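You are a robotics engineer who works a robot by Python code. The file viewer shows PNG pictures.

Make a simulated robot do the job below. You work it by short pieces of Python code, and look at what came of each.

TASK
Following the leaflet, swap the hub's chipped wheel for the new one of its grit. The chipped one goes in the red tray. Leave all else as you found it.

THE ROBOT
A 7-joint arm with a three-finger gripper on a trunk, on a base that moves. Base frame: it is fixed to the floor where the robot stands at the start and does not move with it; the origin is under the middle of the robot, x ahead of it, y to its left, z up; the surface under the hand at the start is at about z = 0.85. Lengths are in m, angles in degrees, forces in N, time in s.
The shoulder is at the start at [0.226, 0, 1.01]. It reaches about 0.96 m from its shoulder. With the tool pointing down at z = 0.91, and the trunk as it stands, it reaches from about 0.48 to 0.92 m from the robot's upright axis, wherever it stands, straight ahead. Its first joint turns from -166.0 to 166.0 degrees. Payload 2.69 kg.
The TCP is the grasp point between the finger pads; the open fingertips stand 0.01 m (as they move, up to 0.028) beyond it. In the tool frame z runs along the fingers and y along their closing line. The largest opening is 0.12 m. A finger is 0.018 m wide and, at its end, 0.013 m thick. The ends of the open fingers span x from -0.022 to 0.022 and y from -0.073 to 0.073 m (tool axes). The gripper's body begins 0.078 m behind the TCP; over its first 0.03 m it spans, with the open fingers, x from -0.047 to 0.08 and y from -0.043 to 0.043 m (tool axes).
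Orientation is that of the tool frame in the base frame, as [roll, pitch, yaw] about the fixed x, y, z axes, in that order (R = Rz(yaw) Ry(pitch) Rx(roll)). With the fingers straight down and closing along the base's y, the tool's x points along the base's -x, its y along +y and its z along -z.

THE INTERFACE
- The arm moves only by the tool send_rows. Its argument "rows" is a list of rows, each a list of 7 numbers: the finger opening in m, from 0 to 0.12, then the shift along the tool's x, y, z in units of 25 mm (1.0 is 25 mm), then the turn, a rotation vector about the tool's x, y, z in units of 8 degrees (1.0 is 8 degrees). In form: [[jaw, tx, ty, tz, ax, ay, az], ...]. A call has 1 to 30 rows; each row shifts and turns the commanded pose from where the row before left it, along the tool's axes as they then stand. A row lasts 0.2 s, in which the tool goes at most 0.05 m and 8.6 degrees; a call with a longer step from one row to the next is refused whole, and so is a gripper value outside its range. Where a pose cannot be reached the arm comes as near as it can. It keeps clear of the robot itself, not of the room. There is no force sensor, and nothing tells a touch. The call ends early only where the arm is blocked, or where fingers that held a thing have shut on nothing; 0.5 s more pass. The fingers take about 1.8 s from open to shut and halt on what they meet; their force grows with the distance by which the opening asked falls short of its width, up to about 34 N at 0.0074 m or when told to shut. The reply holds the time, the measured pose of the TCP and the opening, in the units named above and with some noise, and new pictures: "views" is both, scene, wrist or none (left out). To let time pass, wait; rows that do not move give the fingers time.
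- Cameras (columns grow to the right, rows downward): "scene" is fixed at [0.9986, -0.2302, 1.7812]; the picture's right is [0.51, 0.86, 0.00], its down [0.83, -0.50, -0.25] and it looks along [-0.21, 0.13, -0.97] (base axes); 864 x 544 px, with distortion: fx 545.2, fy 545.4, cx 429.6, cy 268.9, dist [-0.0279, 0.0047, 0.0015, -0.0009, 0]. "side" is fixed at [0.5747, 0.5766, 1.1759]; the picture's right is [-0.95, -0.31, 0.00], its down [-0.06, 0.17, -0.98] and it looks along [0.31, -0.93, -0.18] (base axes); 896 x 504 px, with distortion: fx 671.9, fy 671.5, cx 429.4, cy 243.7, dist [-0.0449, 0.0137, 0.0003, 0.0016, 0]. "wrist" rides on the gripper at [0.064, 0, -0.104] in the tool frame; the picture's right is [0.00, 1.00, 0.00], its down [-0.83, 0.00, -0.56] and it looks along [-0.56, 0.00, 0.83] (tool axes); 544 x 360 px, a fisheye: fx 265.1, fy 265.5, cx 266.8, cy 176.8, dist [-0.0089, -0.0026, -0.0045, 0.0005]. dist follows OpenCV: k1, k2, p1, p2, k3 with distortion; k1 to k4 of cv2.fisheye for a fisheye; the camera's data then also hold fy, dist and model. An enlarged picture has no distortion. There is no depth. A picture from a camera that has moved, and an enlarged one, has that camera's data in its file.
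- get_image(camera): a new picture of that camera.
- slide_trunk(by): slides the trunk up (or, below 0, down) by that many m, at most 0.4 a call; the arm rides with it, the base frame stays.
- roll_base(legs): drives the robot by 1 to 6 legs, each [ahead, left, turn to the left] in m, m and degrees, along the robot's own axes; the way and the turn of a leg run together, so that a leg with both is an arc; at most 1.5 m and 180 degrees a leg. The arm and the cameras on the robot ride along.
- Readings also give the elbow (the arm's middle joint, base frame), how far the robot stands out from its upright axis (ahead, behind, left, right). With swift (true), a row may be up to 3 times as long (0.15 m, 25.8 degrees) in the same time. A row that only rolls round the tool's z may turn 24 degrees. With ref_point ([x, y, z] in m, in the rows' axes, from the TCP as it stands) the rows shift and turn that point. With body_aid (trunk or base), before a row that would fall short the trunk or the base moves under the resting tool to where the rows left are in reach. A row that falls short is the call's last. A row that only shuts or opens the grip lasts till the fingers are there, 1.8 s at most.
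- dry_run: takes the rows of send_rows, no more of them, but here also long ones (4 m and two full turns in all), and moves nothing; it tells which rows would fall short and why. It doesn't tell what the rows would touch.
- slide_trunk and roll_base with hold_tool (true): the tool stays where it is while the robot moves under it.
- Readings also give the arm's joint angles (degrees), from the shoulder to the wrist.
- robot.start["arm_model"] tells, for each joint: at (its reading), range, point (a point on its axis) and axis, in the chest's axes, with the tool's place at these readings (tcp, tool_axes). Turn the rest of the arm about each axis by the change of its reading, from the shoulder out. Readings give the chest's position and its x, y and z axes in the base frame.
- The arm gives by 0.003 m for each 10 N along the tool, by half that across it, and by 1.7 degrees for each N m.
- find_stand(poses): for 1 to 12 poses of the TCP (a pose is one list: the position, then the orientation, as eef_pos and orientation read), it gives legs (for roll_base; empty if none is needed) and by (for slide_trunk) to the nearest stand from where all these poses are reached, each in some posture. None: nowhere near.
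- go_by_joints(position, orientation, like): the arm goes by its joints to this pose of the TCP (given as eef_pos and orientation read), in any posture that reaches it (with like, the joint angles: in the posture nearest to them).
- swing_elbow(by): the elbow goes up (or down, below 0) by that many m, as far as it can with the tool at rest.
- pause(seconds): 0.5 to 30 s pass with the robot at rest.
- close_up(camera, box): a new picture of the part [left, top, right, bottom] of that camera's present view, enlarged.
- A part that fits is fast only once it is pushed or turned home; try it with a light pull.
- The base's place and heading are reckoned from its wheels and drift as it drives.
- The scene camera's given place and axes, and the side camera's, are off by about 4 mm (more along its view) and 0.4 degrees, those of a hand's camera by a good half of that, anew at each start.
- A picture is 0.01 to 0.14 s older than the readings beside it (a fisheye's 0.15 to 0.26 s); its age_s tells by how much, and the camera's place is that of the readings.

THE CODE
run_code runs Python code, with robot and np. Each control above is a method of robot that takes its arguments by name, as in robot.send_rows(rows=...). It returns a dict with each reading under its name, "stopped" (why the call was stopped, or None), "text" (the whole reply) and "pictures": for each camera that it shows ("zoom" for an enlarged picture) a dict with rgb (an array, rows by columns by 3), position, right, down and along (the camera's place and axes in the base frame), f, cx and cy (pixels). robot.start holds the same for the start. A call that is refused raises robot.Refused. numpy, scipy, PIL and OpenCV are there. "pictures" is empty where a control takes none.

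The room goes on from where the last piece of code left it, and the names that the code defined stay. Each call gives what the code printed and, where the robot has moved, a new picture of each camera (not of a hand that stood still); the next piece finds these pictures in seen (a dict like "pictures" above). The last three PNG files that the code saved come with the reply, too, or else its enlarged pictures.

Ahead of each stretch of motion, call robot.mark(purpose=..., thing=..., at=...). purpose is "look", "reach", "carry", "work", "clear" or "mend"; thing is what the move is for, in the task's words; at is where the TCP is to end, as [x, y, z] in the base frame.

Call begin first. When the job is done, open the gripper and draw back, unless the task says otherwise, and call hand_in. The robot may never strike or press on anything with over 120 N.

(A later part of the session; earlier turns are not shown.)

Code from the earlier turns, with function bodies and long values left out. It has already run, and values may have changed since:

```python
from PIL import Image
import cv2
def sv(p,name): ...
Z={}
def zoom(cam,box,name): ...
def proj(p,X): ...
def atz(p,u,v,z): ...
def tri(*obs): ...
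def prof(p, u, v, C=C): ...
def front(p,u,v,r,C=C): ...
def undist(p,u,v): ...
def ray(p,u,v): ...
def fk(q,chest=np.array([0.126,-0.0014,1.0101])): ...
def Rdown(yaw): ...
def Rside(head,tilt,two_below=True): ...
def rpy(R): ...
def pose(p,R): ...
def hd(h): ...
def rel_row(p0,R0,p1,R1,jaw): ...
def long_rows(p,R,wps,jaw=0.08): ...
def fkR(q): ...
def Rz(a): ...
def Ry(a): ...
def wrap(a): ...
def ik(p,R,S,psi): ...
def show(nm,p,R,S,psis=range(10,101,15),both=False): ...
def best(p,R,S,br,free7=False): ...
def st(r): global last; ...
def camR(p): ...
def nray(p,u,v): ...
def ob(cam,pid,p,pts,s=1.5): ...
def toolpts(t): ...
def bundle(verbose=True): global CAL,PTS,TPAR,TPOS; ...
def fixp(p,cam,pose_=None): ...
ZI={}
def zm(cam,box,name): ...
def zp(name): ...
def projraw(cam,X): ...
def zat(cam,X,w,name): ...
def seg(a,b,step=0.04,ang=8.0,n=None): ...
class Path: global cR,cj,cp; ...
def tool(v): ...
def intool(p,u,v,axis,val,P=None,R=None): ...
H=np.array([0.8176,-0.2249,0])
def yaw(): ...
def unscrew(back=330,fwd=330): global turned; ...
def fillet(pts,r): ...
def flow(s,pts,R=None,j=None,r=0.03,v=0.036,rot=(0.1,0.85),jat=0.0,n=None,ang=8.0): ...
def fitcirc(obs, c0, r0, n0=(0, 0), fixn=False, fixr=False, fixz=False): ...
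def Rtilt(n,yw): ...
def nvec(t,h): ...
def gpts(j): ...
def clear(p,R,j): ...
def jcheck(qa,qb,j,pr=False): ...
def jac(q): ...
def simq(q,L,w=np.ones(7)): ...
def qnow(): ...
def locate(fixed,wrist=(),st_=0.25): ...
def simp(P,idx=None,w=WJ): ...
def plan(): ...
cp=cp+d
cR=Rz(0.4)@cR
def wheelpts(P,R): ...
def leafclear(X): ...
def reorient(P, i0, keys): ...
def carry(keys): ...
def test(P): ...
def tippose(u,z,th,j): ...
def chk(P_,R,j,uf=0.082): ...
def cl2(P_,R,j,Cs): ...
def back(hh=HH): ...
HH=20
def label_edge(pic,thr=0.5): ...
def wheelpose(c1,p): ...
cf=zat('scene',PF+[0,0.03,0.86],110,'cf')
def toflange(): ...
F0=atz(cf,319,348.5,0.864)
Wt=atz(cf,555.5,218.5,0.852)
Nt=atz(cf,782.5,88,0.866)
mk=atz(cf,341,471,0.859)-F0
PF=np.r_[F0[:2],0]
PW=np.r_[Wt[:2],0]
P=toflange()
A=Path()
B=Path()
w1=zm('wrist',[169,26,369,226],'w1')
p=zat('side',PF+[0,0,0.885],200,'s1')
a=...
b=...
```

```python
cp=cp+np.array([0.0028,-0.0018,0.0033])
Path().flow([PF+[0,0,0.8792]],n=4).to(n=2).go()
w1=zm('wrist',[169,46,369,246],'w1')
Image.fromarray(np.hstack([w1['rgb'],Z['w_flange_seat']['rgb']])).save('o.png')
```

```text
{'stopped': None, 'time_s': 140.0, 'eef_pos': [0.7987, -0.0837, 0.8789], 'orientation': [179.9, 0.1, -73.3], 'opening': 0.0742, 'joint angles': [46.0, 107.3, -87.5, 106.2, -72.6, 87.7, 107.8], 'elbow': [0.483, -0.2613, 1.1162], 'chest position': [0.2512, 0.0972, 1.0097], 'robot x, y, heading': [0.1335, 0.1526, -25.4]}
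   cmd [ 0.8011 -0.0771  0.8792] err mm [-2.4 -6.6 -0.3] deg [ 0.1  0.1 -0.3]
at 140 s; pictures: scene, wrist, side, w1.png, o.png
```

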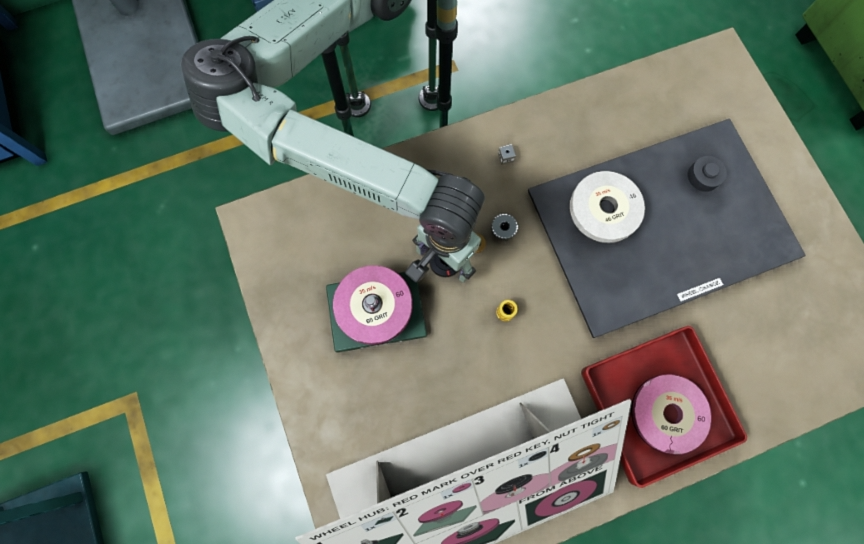

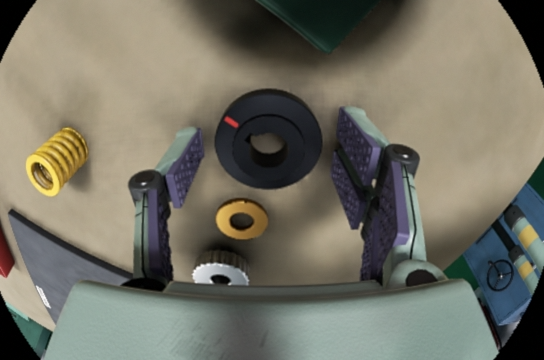

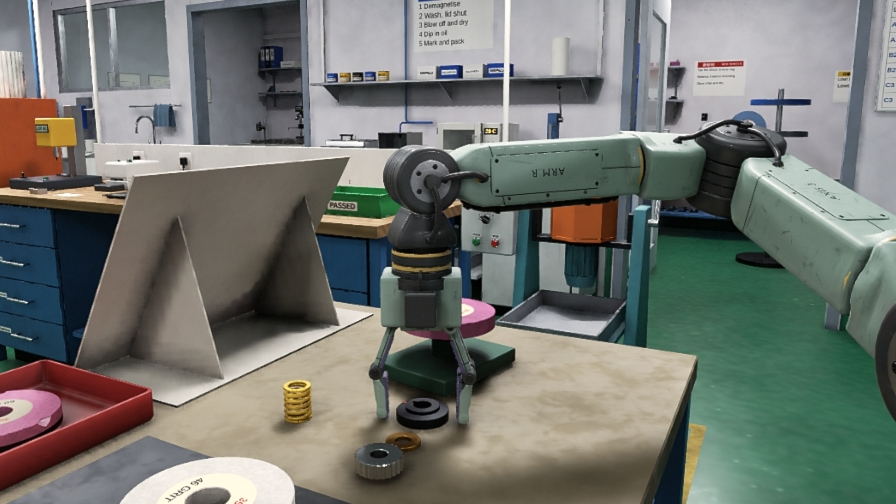

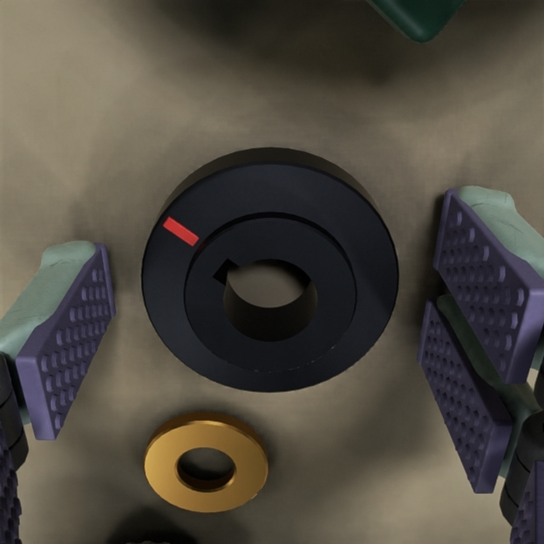

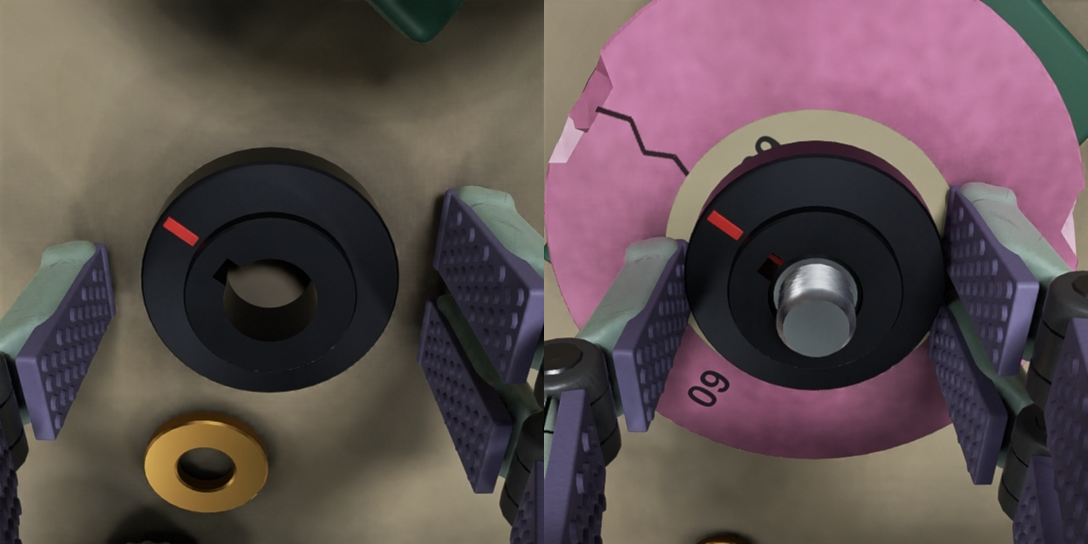

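```python
cp=cp-cR@np.array([-0.0018,-0.0004,0.0005])
Path().to(PF+[0,0,0.8788],j=0.066,n=1).to(j=0.046,n=1).to(n=1).go()
robot.mark(purpose='carry',thing='flange',at=[0.8176,-0.225,0.961])
P=Path().flow([PF+[0,0,0.995],H+[0,0.03,1.008],H+[0,0,1.004],H+[0,0,0.995]],r=[0.05,0.02,0.008],v=0.032).to(n=2)
print([tuple(map(float,clear(*l)))[1] for l in P.L])
if P.dry(): P.go()
w1=zm('wrist',[169,46,369,246],'w1');p=zm('side',[390,248,505,325],'s1');c1=zm('scene',[330,272,412,326],'c1')
Image.fromarray(np.hstack([w1['rgb'],Z['w_flange_up']['rgb']])).save('o.png')
```

```text
{'stopped': None, 'time_s': 141.6, 'eef_pos': [0.7975, -0.0812, 0.8777], 'orientation': [180.0, 0.1, -73.3], 'opening': 0.0581, 'joint angles': [45.9, 107.3, -87.6, 106.5, -72.7, 87.5, 108.2], 'elbow': [0.4815, -0.2631, 1.1204], 'chest position': [0.2511, 0.0972, 1.0097], 'robot x, y, heading': [0.1336, 0.1526, -25.4]}
   cmd [ 0.8011 -0.0771  0.8788] err mm [-3.6 -4.1 -1.1] deg [ 0.1  0.  -0.3]
[0.049, 0.054, 0.062, 0.063, 0.06, 0.054, 0.045, 0.043, 0.023, 0.018, 0.019, 0.015, 0.014, 0.014, 0.014]
14 rows: every row is in reach
{'stopped': None, 'time_s': 144.5, 'eef_pos': [0.8148, -0.2284, 0.9906], 'orientation': [179.9, 0.1, -73.3], 'opening': 0.0581, 'joint angles': [49.1, 111.5, -81.8, 81.0, -69.6, 101.0, 83.1], 'elbow': [0.4629, -0.2571, 1.147], 'chest position': [0.2514, 0.0971, 1.0092], 'robot x, y, heading': [0.1336, 0.1526, -25.4]}
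   cmd [ 0.8176 -0.2249  0.995 ] err mm [-2.8 -3.5 -4.4] deg [ 0.1  0.1 -0.3]
at 145 s; pictures: scene, wrist, side, s1.png, c1.png, o.png
```

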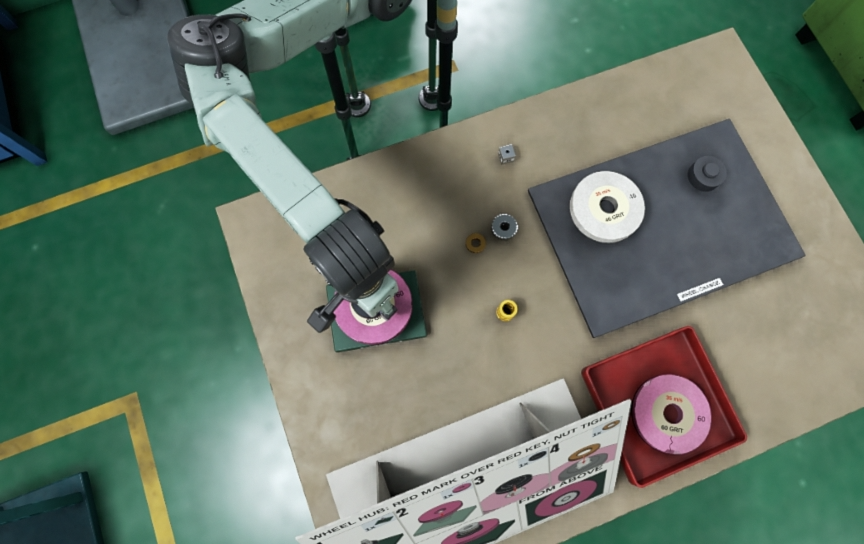

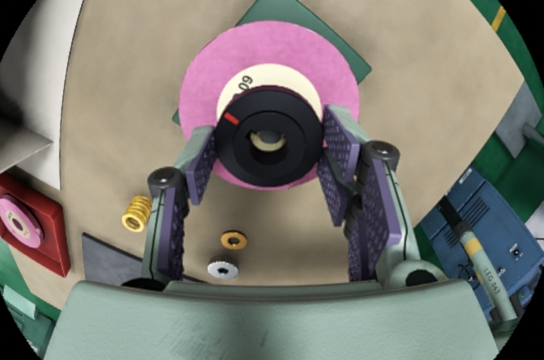

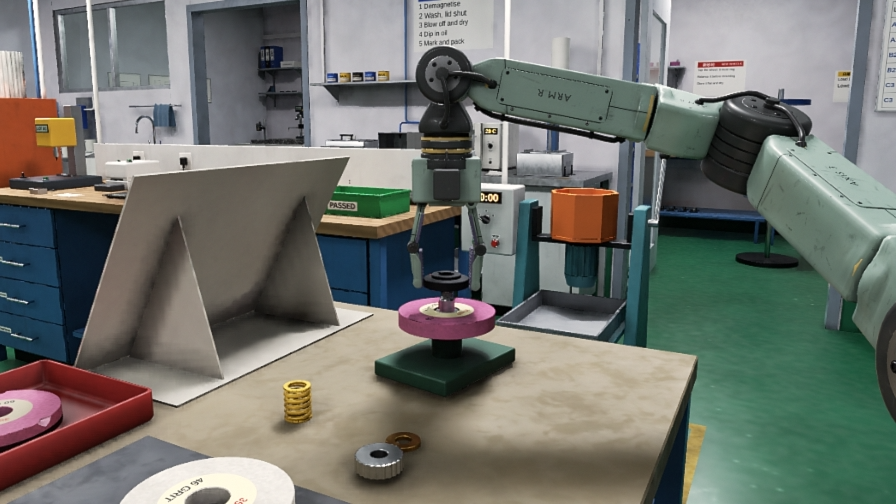

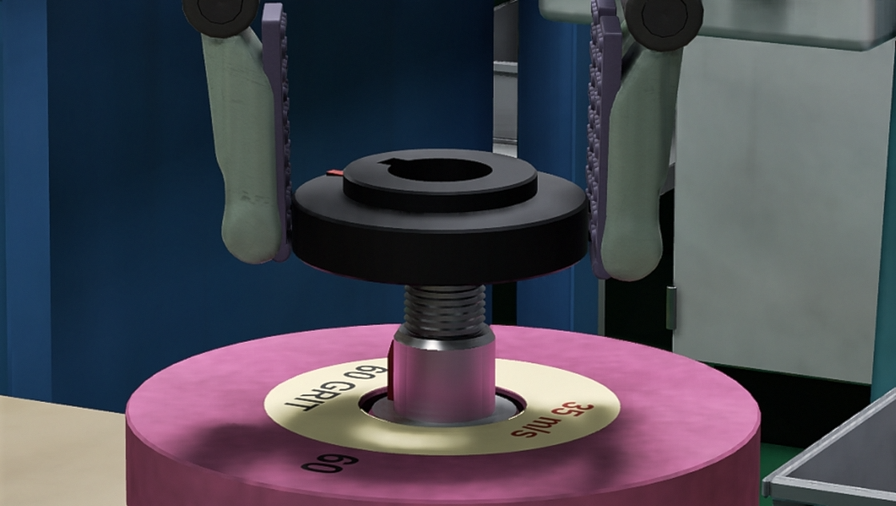

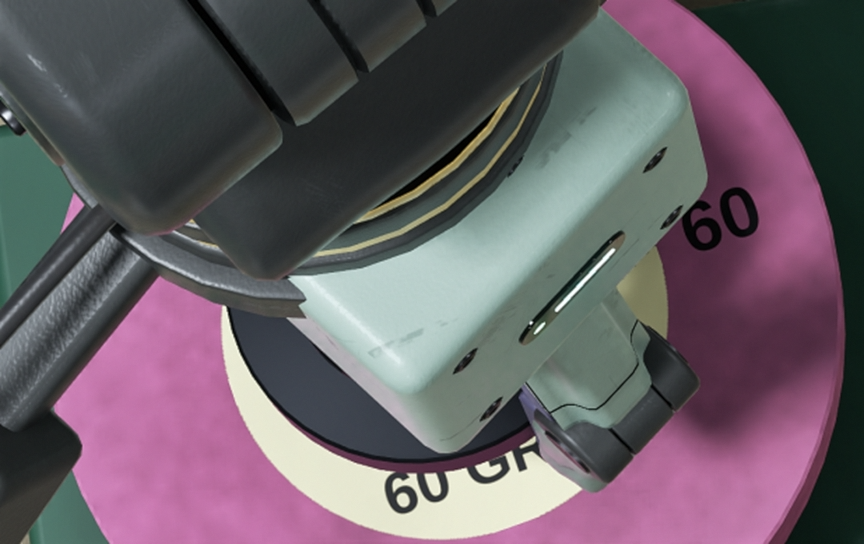

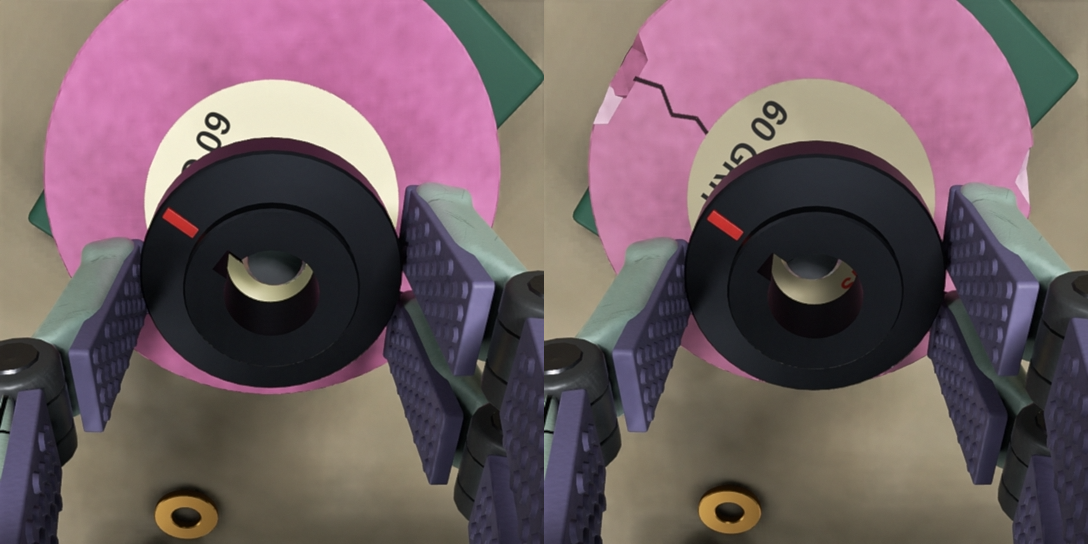

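```python
fc,_,_=fitcirc([(c1,0,[(229,315),(253,378),(300,424),(360,452),(420,460),(480,450),(520,432)]),(p,0,[(295,197),(585,197),(440,228)])],np.array([0.818,-0.225,0.972]),np.array([0.0285]),fixn=True,fixr=True)
lc,_,_=fitcirc([(w1,0,[(145,195),(397,195),(272,79),(180,118),(364,118)])],np.array([0.818,-0.225,0.93]),np.array([0.035]),fixn=True,fixr=True)
print(lc-cp)
x=locate([(c1,{'T_m1':(655,159),'T_m2':(464,361),'T_m3':(671,217),'T_m4':(491,409)}),(p,{(0,0,0.0155):(440.5,170)})],st_=0.1)
```

```text
c [ 0.8189 -0.2252  0.9725] n [-0.  0.  1.] tilt 0.0 dir 90 r [0.0285] rms 1.15
c [ 0.8179 -0.2278  0.9347] n [-0. -0.  1.] tilt 0.0 dir -150 r [0.035] rms 0.17
[ 0.0003 -0.0029 -0.0603]
dpos mm [ 0.6398  2.4557 -1.8526] drot [-0.0624  0.137   0.0689] res [-0.6 -0.  -0.1 -0.1  0.3 -0.4 -0.4 -0.1 -1.5  0.3 -0.6  1.4  0.1]
at 145 s; pictures: none, as the robot has not moved
```

```python
def overlay(pic,circles,name,box=None,k=2,gain=1.0):
    im=cv2.resize(np.clip(pic['rgb']*gain,0,255).astype(np.uint8),None,fx=k,fy=k,interpolation=cv2.INTER_CUBIC);a=np.linspace(0,6.283,120)
    for c,r,col in circles:
        for u,v in proj(pic,np.array(c)+r*np.stack([np.cos(a),np.sin(a),0*a],1)): cv2.circle(im,(int(round((u+.5)*k-.5)),int(round((v+.5)*k-.5))),1,col,-1)
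    if box: im=im[box[1]*k:box[3]*k,box[0]*k:box[2]*k]
    Image.fromarray(im).save(name)
cands=[([0.8187,-0.2252,0.9725],0.0285,(255,0,0)),([0.8179,-0.2226,0.9731],0.0285,(0,255,0))]
overlay(c1,cands,'o.png',[200,280,560,500],3,1.5);overlay(p,cands,'o2.png',[270,130,620,300],3,1.8)
```

```text
at 145 s; pictures: o.png, o2.png
```

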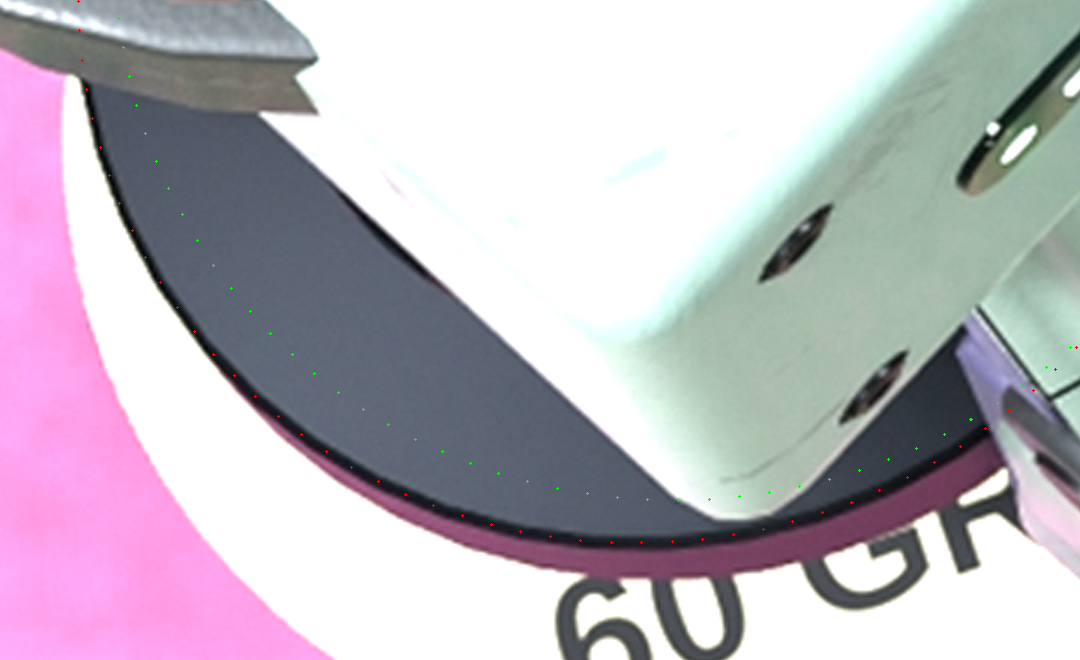

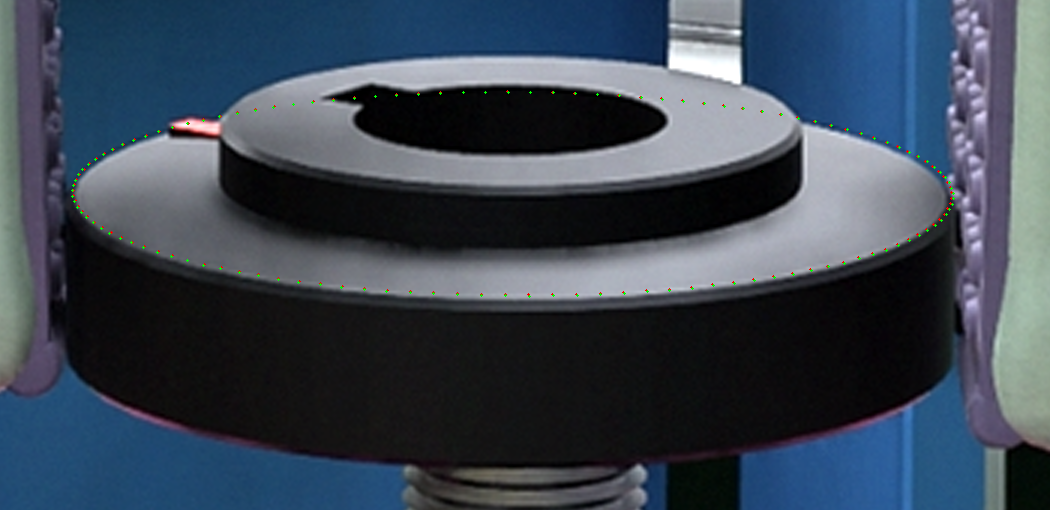

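```python
Path().to(dp=[-0.0012,0.0001,-0.002],n=1).to(dp=[0,0,-0.012],n=3).to(n=2).go()
p=zm('side',[390,258,505,335],'s1');c1=zm('scene',[330,272,412,326],'c1');w1=zm('wrist',[209,86,329,206],'w1')
cands=[([0.8176,-0.225,0.9585],0.0285,(255,0,0))]
overlay(c1,cands,'o.png',[200,280,560,500],3,1.5);overlay(p,cands,'o2.png',[270,130,620,380],3,1.8)
```

```text
{'stopped': None, 'time_s': 145.8, 'eef_pos': [0.813, -0.2292, 0.9777], 'orientation': [179.9, 0.1, -73.3], 'opening': 0.0581, 'joint angles': [49.6, 110.6, -82.5, 82.4, -70.2, 99.9, 83.6], 'elbow': [0.4612, -0.2608, 1.1417], 'chest position': [0.2513, 0.0971, 1.0092], 'robot x, y, heading': [0.1336, 0.1526, -25.4]}
   cmd [ 0.8164 -0.2248  0.981 ] err mm [-3.4 -4.4 -3.3] deg [ 0.1  0.1 -0.3]
at 146 s; pictures: scene, wrist, side, w1.png, o.png, o2.png
```

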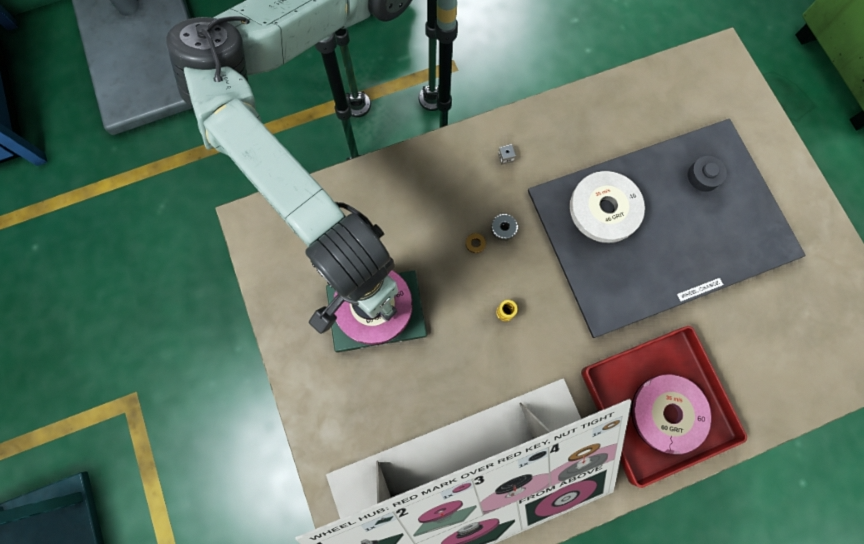

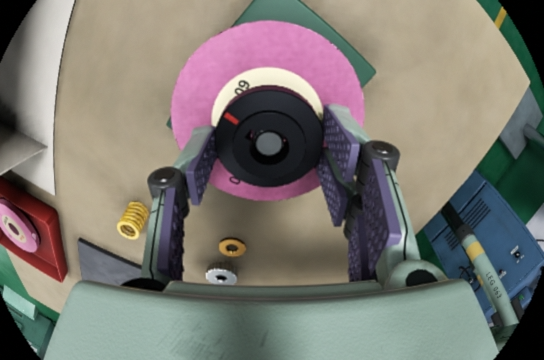

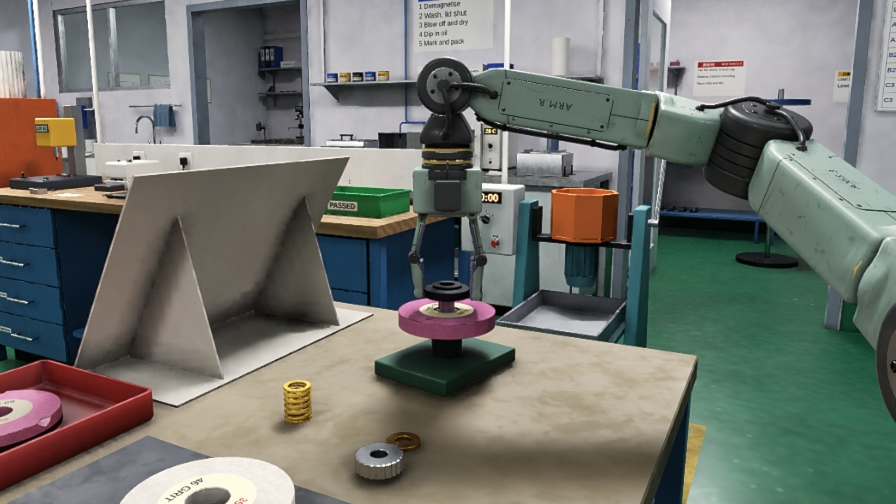

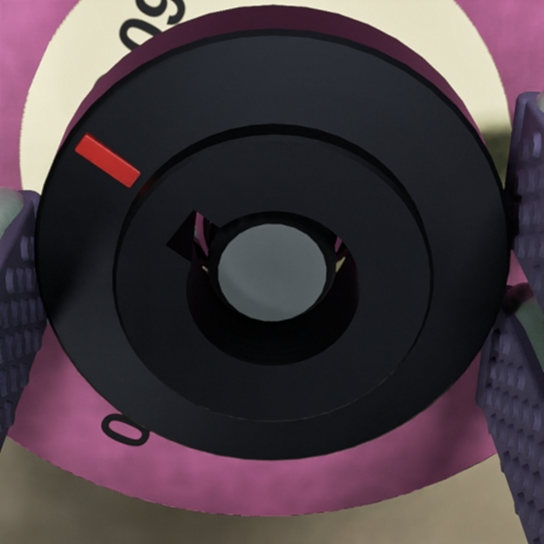

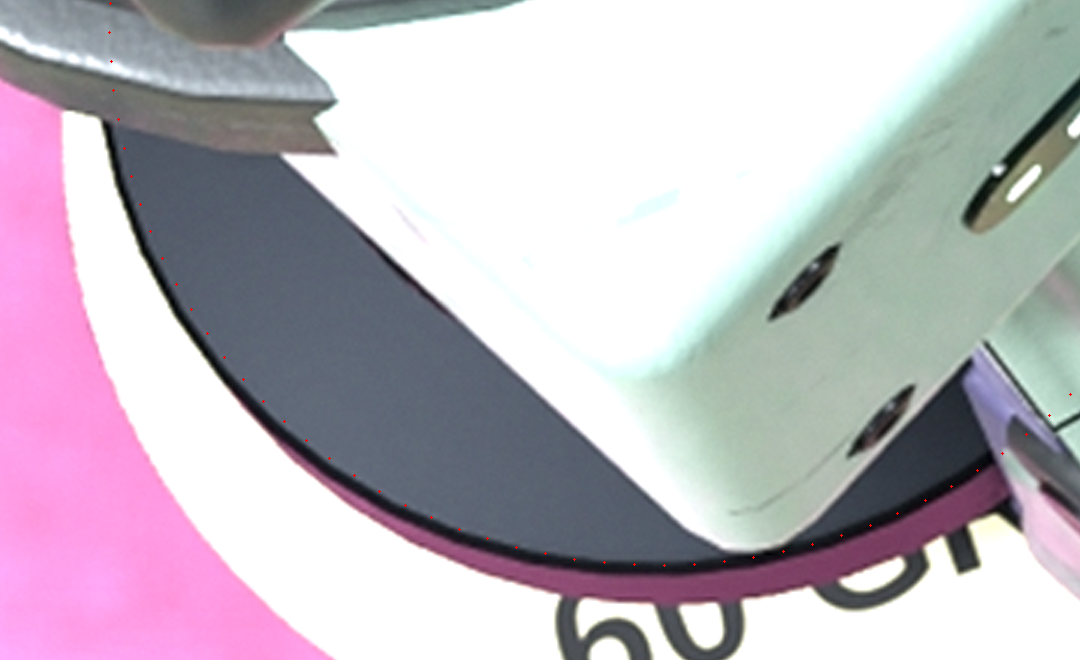

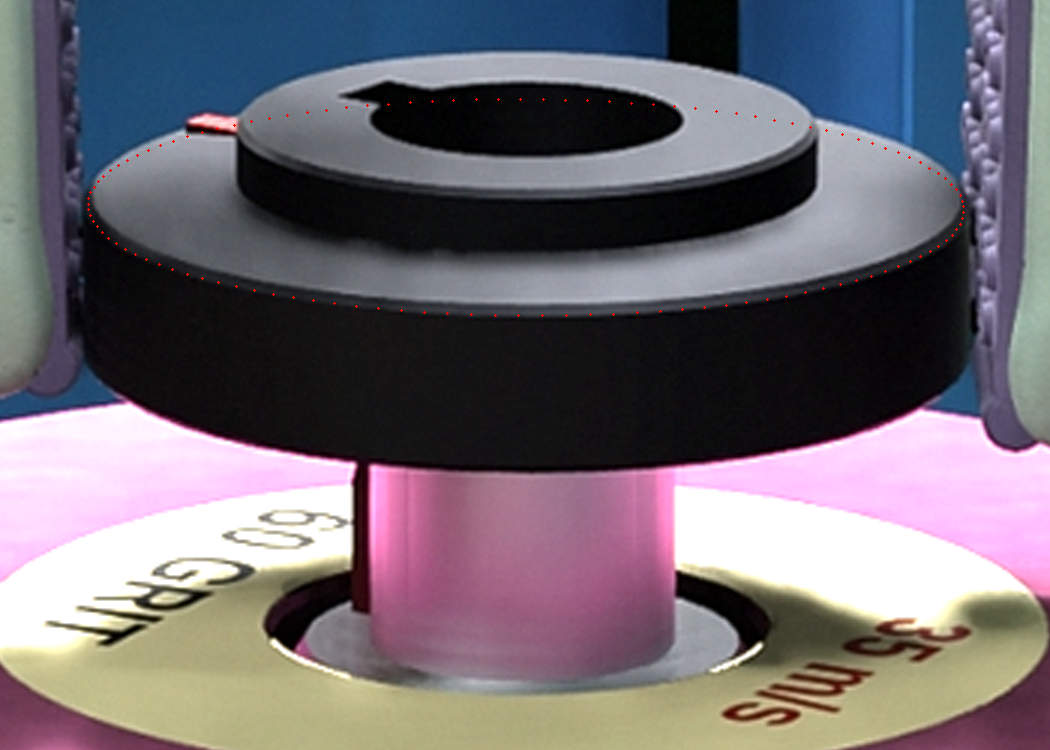

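```python
r=Path().to(dp=[0,0.0003,-0.002],n=1).to(dp=[0,0,-0.009],n=3).go()
assert r['eef_pos'][2]-cp[2]<0.0
Path().to(dp=[0,0,-0.0085],n=3).to(n=1).go()
p=zm('side',[390,258,505,335],'s1');w1=zm('wrist',[169,46,369,246],'w1')
Image.fromarray(np.vstack([p['rgb'][150:420,180:720],Z['s_flange_seat']['rgb'][150:420,180:720]])).save('o.png')
```

```text
{'stopped': None, 'time_s': 146.9, 'eef_pos': [0.8137, -0.2288, 0.9673], 'orientation': [179.9, -0.1, -73.2], 'opening': 0.0581, 'joint angles': [50.0, 110.0, -83.0, 83.7, -70.8, 98.8, 84.1], 'elbow': [0.4559, -0.2613, 1.1362], 'chest position': [0.2514, 0.097, 1.0092], 'robot x, y, heading': [0.1336, 0.1526, -25.4]}
   cmd [ 0.8164 -0.2245  0.97  ] err mm [-2.7 -4.3 -2.7] deg [-0.1  0.1 -0.2]
{'stopped': None, 'time_s': 148.0, 'eef_pos': [0.8128, -0.2292, 0.9593], 'orientation': [180.0, 0.1, -73.2], 'opening': 0.0581, 'joint angles': [50.1, 109.3, -83.4, 84.2, -71.2, 98.2, 84.3], 'elbow': [0.4583, -0.2601, 1.1304], 'chest position': [0.2512, 0.0972, 1.0092], 'robot x, y, heading': [0.1335, 0.1526, -25.4]}
   cmd [ 0.8164 -0.2245  0.9615] err mm [-3.6 -4.7 -2.2] deg [ 0.1  0.  -0.2]
at 148 s; pictures: scene, wrist, side, s1.png, w1.png, o.png
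```

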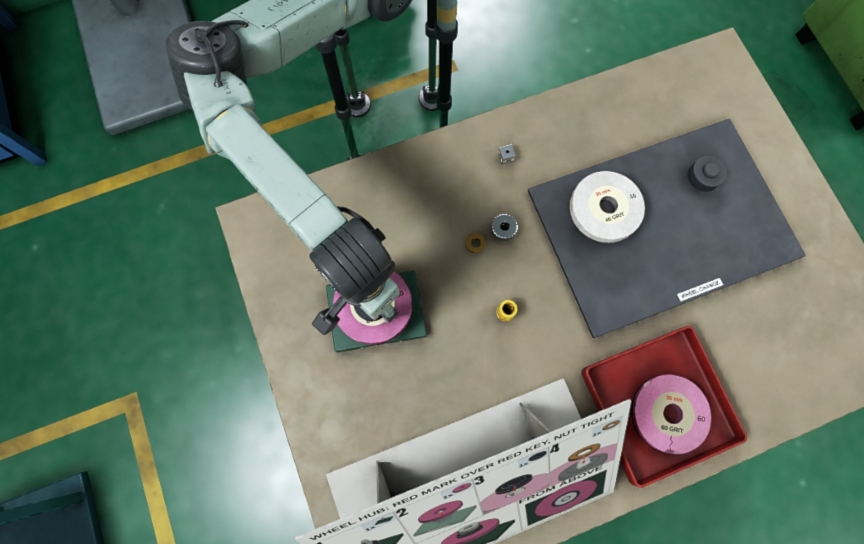

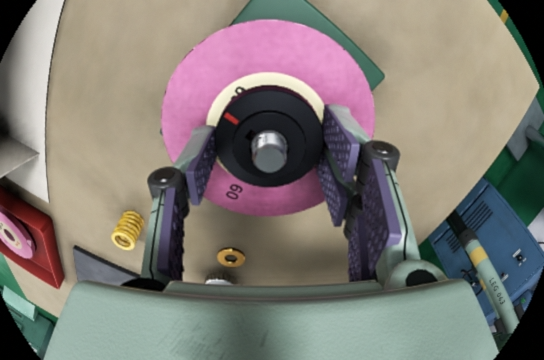

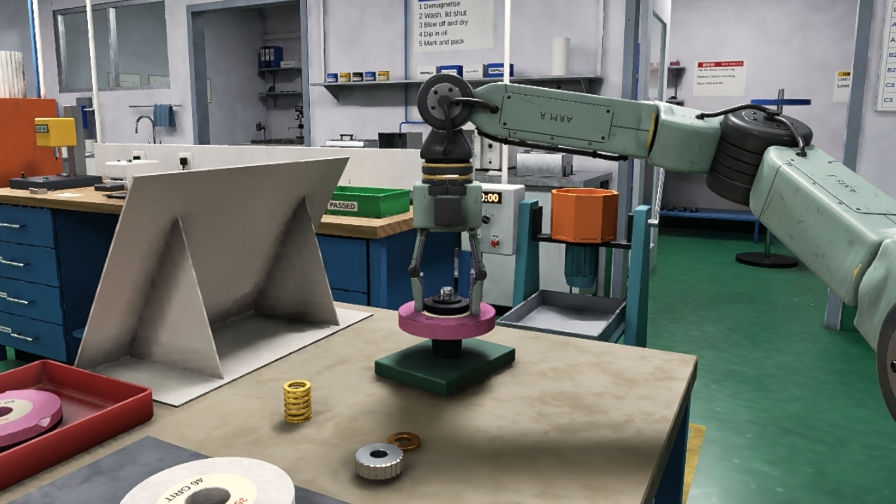

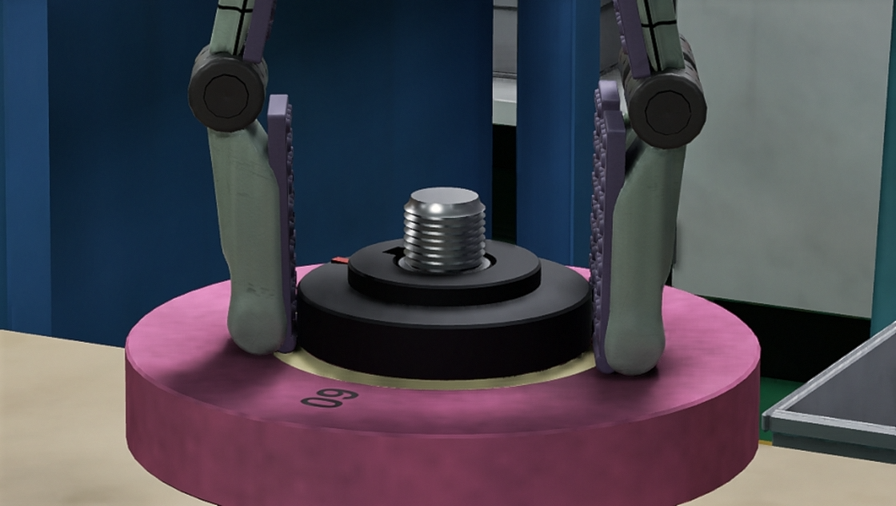

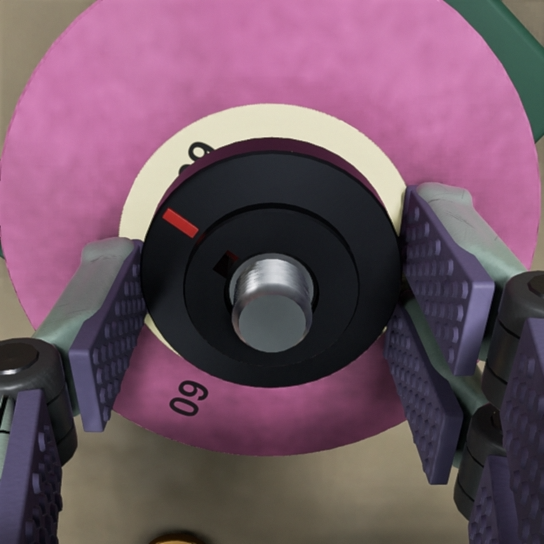

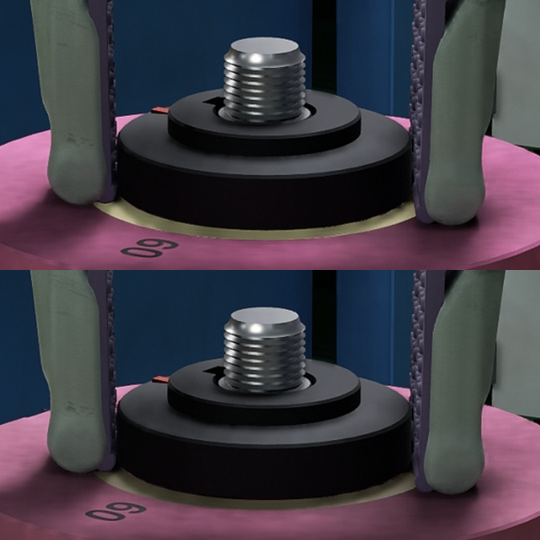

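```python
HC=np.array([0.8167,-0.2254,0])
robot.mark(purpose='clear',thing='flange',at=[0.8167,-0.2254,1.01])
Path().to(j=0.07,n=1).go()
robot.mark(purpose='reach',thing='washer',at=[float(x) for x in PW+[0,0,0.8786]])
PWc=PW+[0.0002,-0.0008,0]
P=Path().flow([cp+[0,0,0.052],HC+[0,0.06,1.012],PWc+[0,0,0.96],PWc+[0,0,0.8795]],r=[0.018,0.03,0.05],j=0.05,jat=0.5).to(n=2)
print([tuple(map(float,clear(*l)))[1] for l in P.L])
if P.dry(): P.go()
w1=zm('wrist',[179,46,359,226],'w1');p=zat('side',PW+[0,0,0.855],150,'s1');c1=zm('scene',[330,272,412,326],'c1')
Image.fromarray(np.hstack([w1['rgb'],Z['w_washer_held']['rgb']])).save('o.png')
```

```text
{'stopped': None, 'time_s': 148.8, 'eef_pos': [0.8137, -0.2282, 0.9592], 'orientation': [180.0, 0.1, -73.2], 'opening': 0.0695, 'joint angles': [50.1, 109.2, -83.5, 84.4, -71.2, 98.1, 84.3], 'elbow': [0.4615, -0.2642, 1.1325], 'chest position': [0.2512, 0.0972, 1.0092], 'robot x, y, heading': [0.1335, 0.1526, -25.4]}
   cmd [ 0.8164 -0.2245  0.9615] err mm [-2.7 -3.7 -2.3] deg [ 0.1  0.  -0.2]
[0.001, 0.006, 0.021, 0.029, 0.029, 0.04, 0.04, 0.052, 0.077, 0.104, 0.119, 0.104, 0.092, 0.086, 0.084, 0.084, 0.084]
16 rows: every row is in reach
{'stopped': None, 'time_s': 152.1, 'eef_pos': [0.7985, -0.0184, 0.8781], 'orientation': [179.9, -0.1, -73.3], 'opening': 0.05, 'joint angles': [40.0, 105.6, -85.6, 109.4, -73.9, 89.1, 117.5], 'elbow': [0.5153, -0.2449, 1.1103], 'chest position': [0.2509, 0.0971, 1.0098], 'robot x, y, heading': [0.1335, 0.1526, -25.5]}
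   cmd [ 0.8    -0.0142  0.8795] err mm [-1.5 -4.2 -1.4] deg [-0.1  0.1 -0.3]
at 152 s; pictures: scene, wrist, side, s1.png, c1.png, o.png
```

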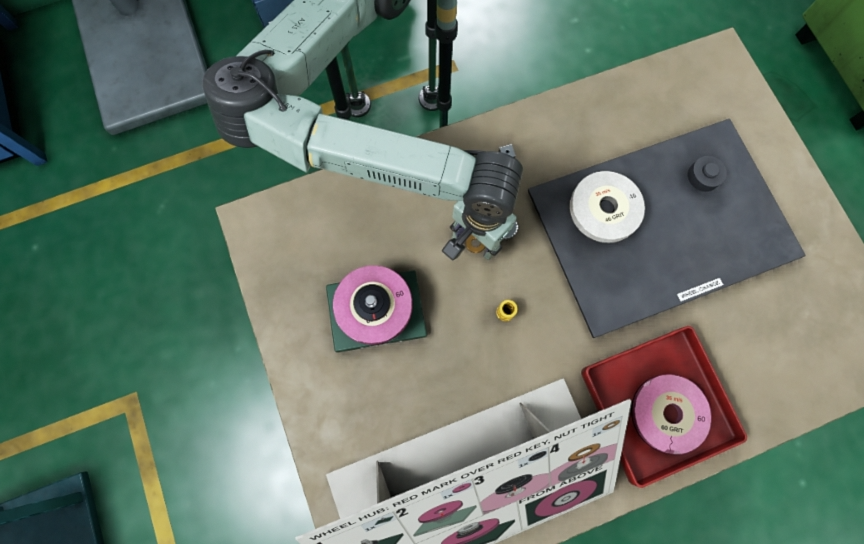

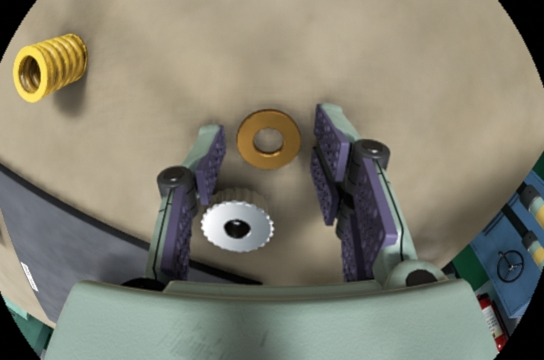

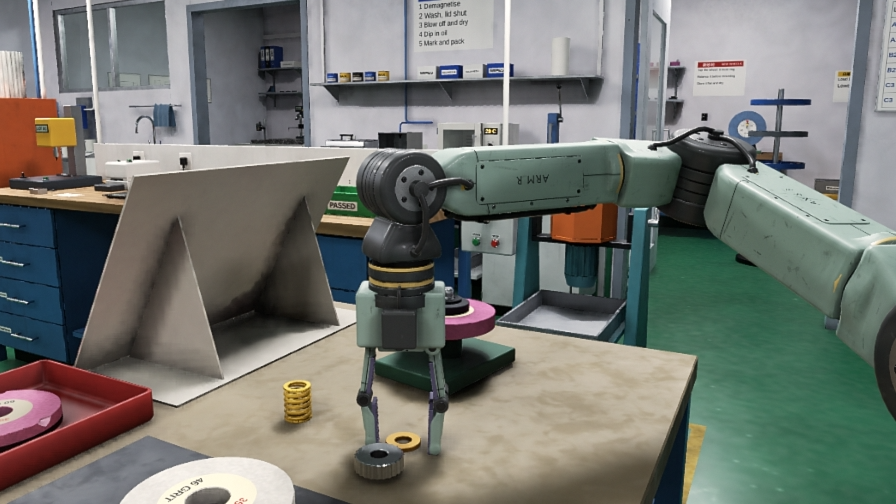

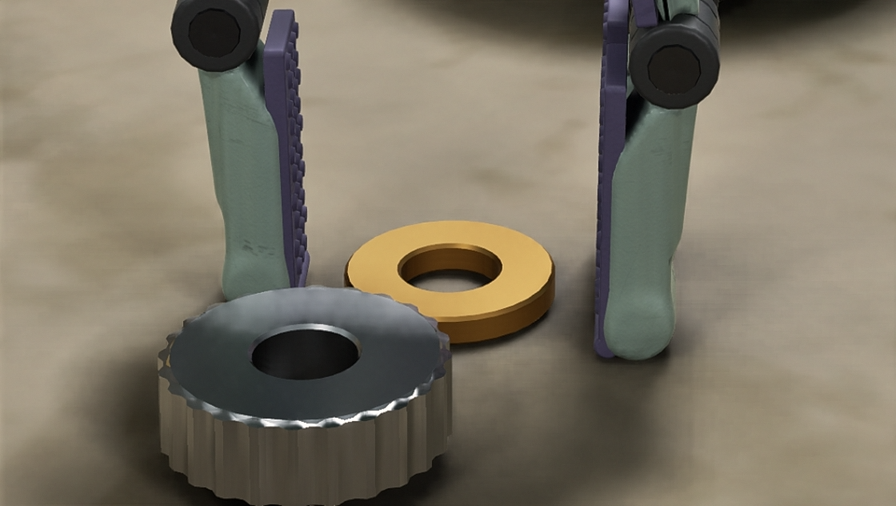

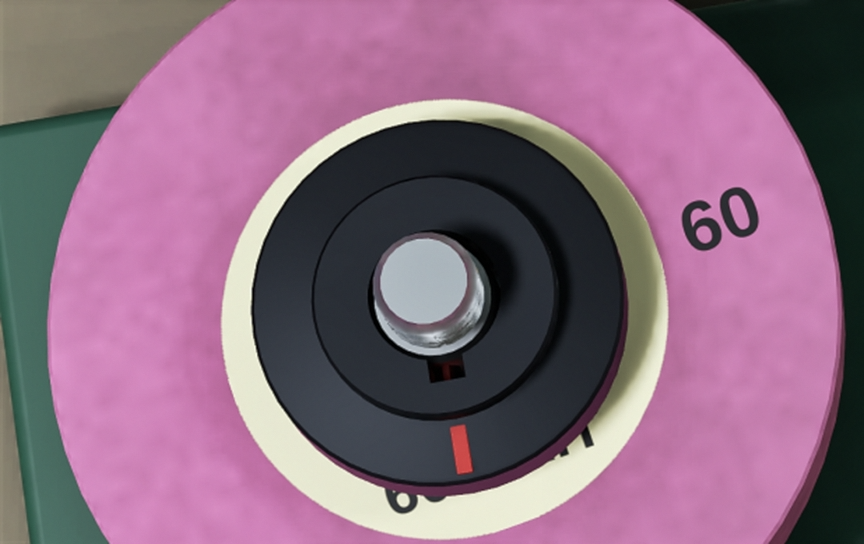

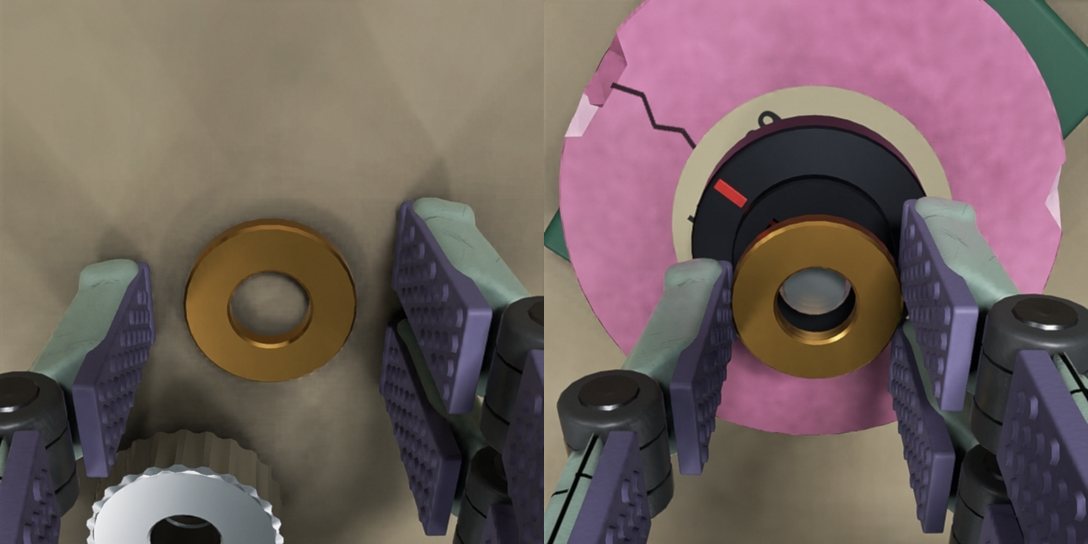

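```python
Path().to(tool([-0.0006,-0.0004,0.0002])[0],j=0.044,n=1).to(j=0.026,n=1).to(n=1).go()
assert 0.033<last['opening']<0.037
robot.mark(purpose='carry',thing='washer',at=[0.8167,-0.2254,0.978])
Path().to(dp=[0,0,0.008],n=2).go()
w0=zm('wrist',[179,46,359,226],'w0')
assert 0.033<last['opening']<0.037
P=Path().flow([cp+[0,0,0.08],HC+[0,0.05,1.01],HC+[0,0,1.007],HC+[0,0,0.9955]],r=[0.05,0.03,0.01],v=0.032).to(n=2)
if P.dry(): P.go()
w1=zm('wrist',[179,46,359,226],'w1');p=zm('side',[390,258,505,335],'s1');c1=zm('scene',[330,272,412,326],'c1')
```

```text
{'stopped': None, 'time_s': 153.5, 'eef_pos': [0.7966, -0.0177, 0.8784], 'orientation': [-180.0, 0.0, -73.2], 'opening': 0.0353, 'joint angles': [40.0, 105.7, -85.4, 109.5, -73.8, 89.0, 117.6], 'elbow': [0.5154, -0.2465, 1.1073], 'chest position': [0.251, 0.0973, 1.0097], 'robot x, y, heading': [0.1336, 0.1526, -25.4]}
   cmd [ 0.8002 -0.0136  0.8793] err mm [-3.6 -4.1 -0.9] deg [ 0.  -0.  -0.2]
{'stopped': None, 'time_s': 154.2, 'eef_pos': [0.7982, -0.0183, 0.8844], 'orientation': [-180.0, 0.0, -73.2], 'opening': 0.0353, 'joint angles': [40.0, 106.2, -84.9, 109.1, -73.1, 89.4, 117.4], 'elbow': [0.5162, -0.2437, 1.1123], 'chest position': [0.2512, 0.0972, 1.0096], 'robot x, y, heading': [0.1335, 0.1526, -25.5]}
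   cmd [ 0.8002 -0.0136  0.8873] err mm [-2.  -4.7 -2.9] deg [ 0.  -0.  -0.2]
16 rows: every row is in reach
{'stopped': None, 'time_s': 157.5, 'eef_pos': [0.8131, -0.2304, 0.9938], 'orientation': [179.9, 0.0, -73.2], 'opening': 0.0353, 'joint angles': [49.0, 109.3, -79.0, 81.3, -72.2, 103.3, 83.9], 'elbow': [0.464, -0.261, 1.134], 'chest position': [0.2512, 0.0972, 1.0094], 'robot x, y, heading': [0.1336, 0.1526, -25.4]}
   cmd [ 0.8167 -0.2254  0.9955] err mm [-3.6 -5.  -1.7] deg [-0.   0.1 -0.2]
at 158 s; pictures: scene, wrist, side, w1.png, s1.png, c1.png
```

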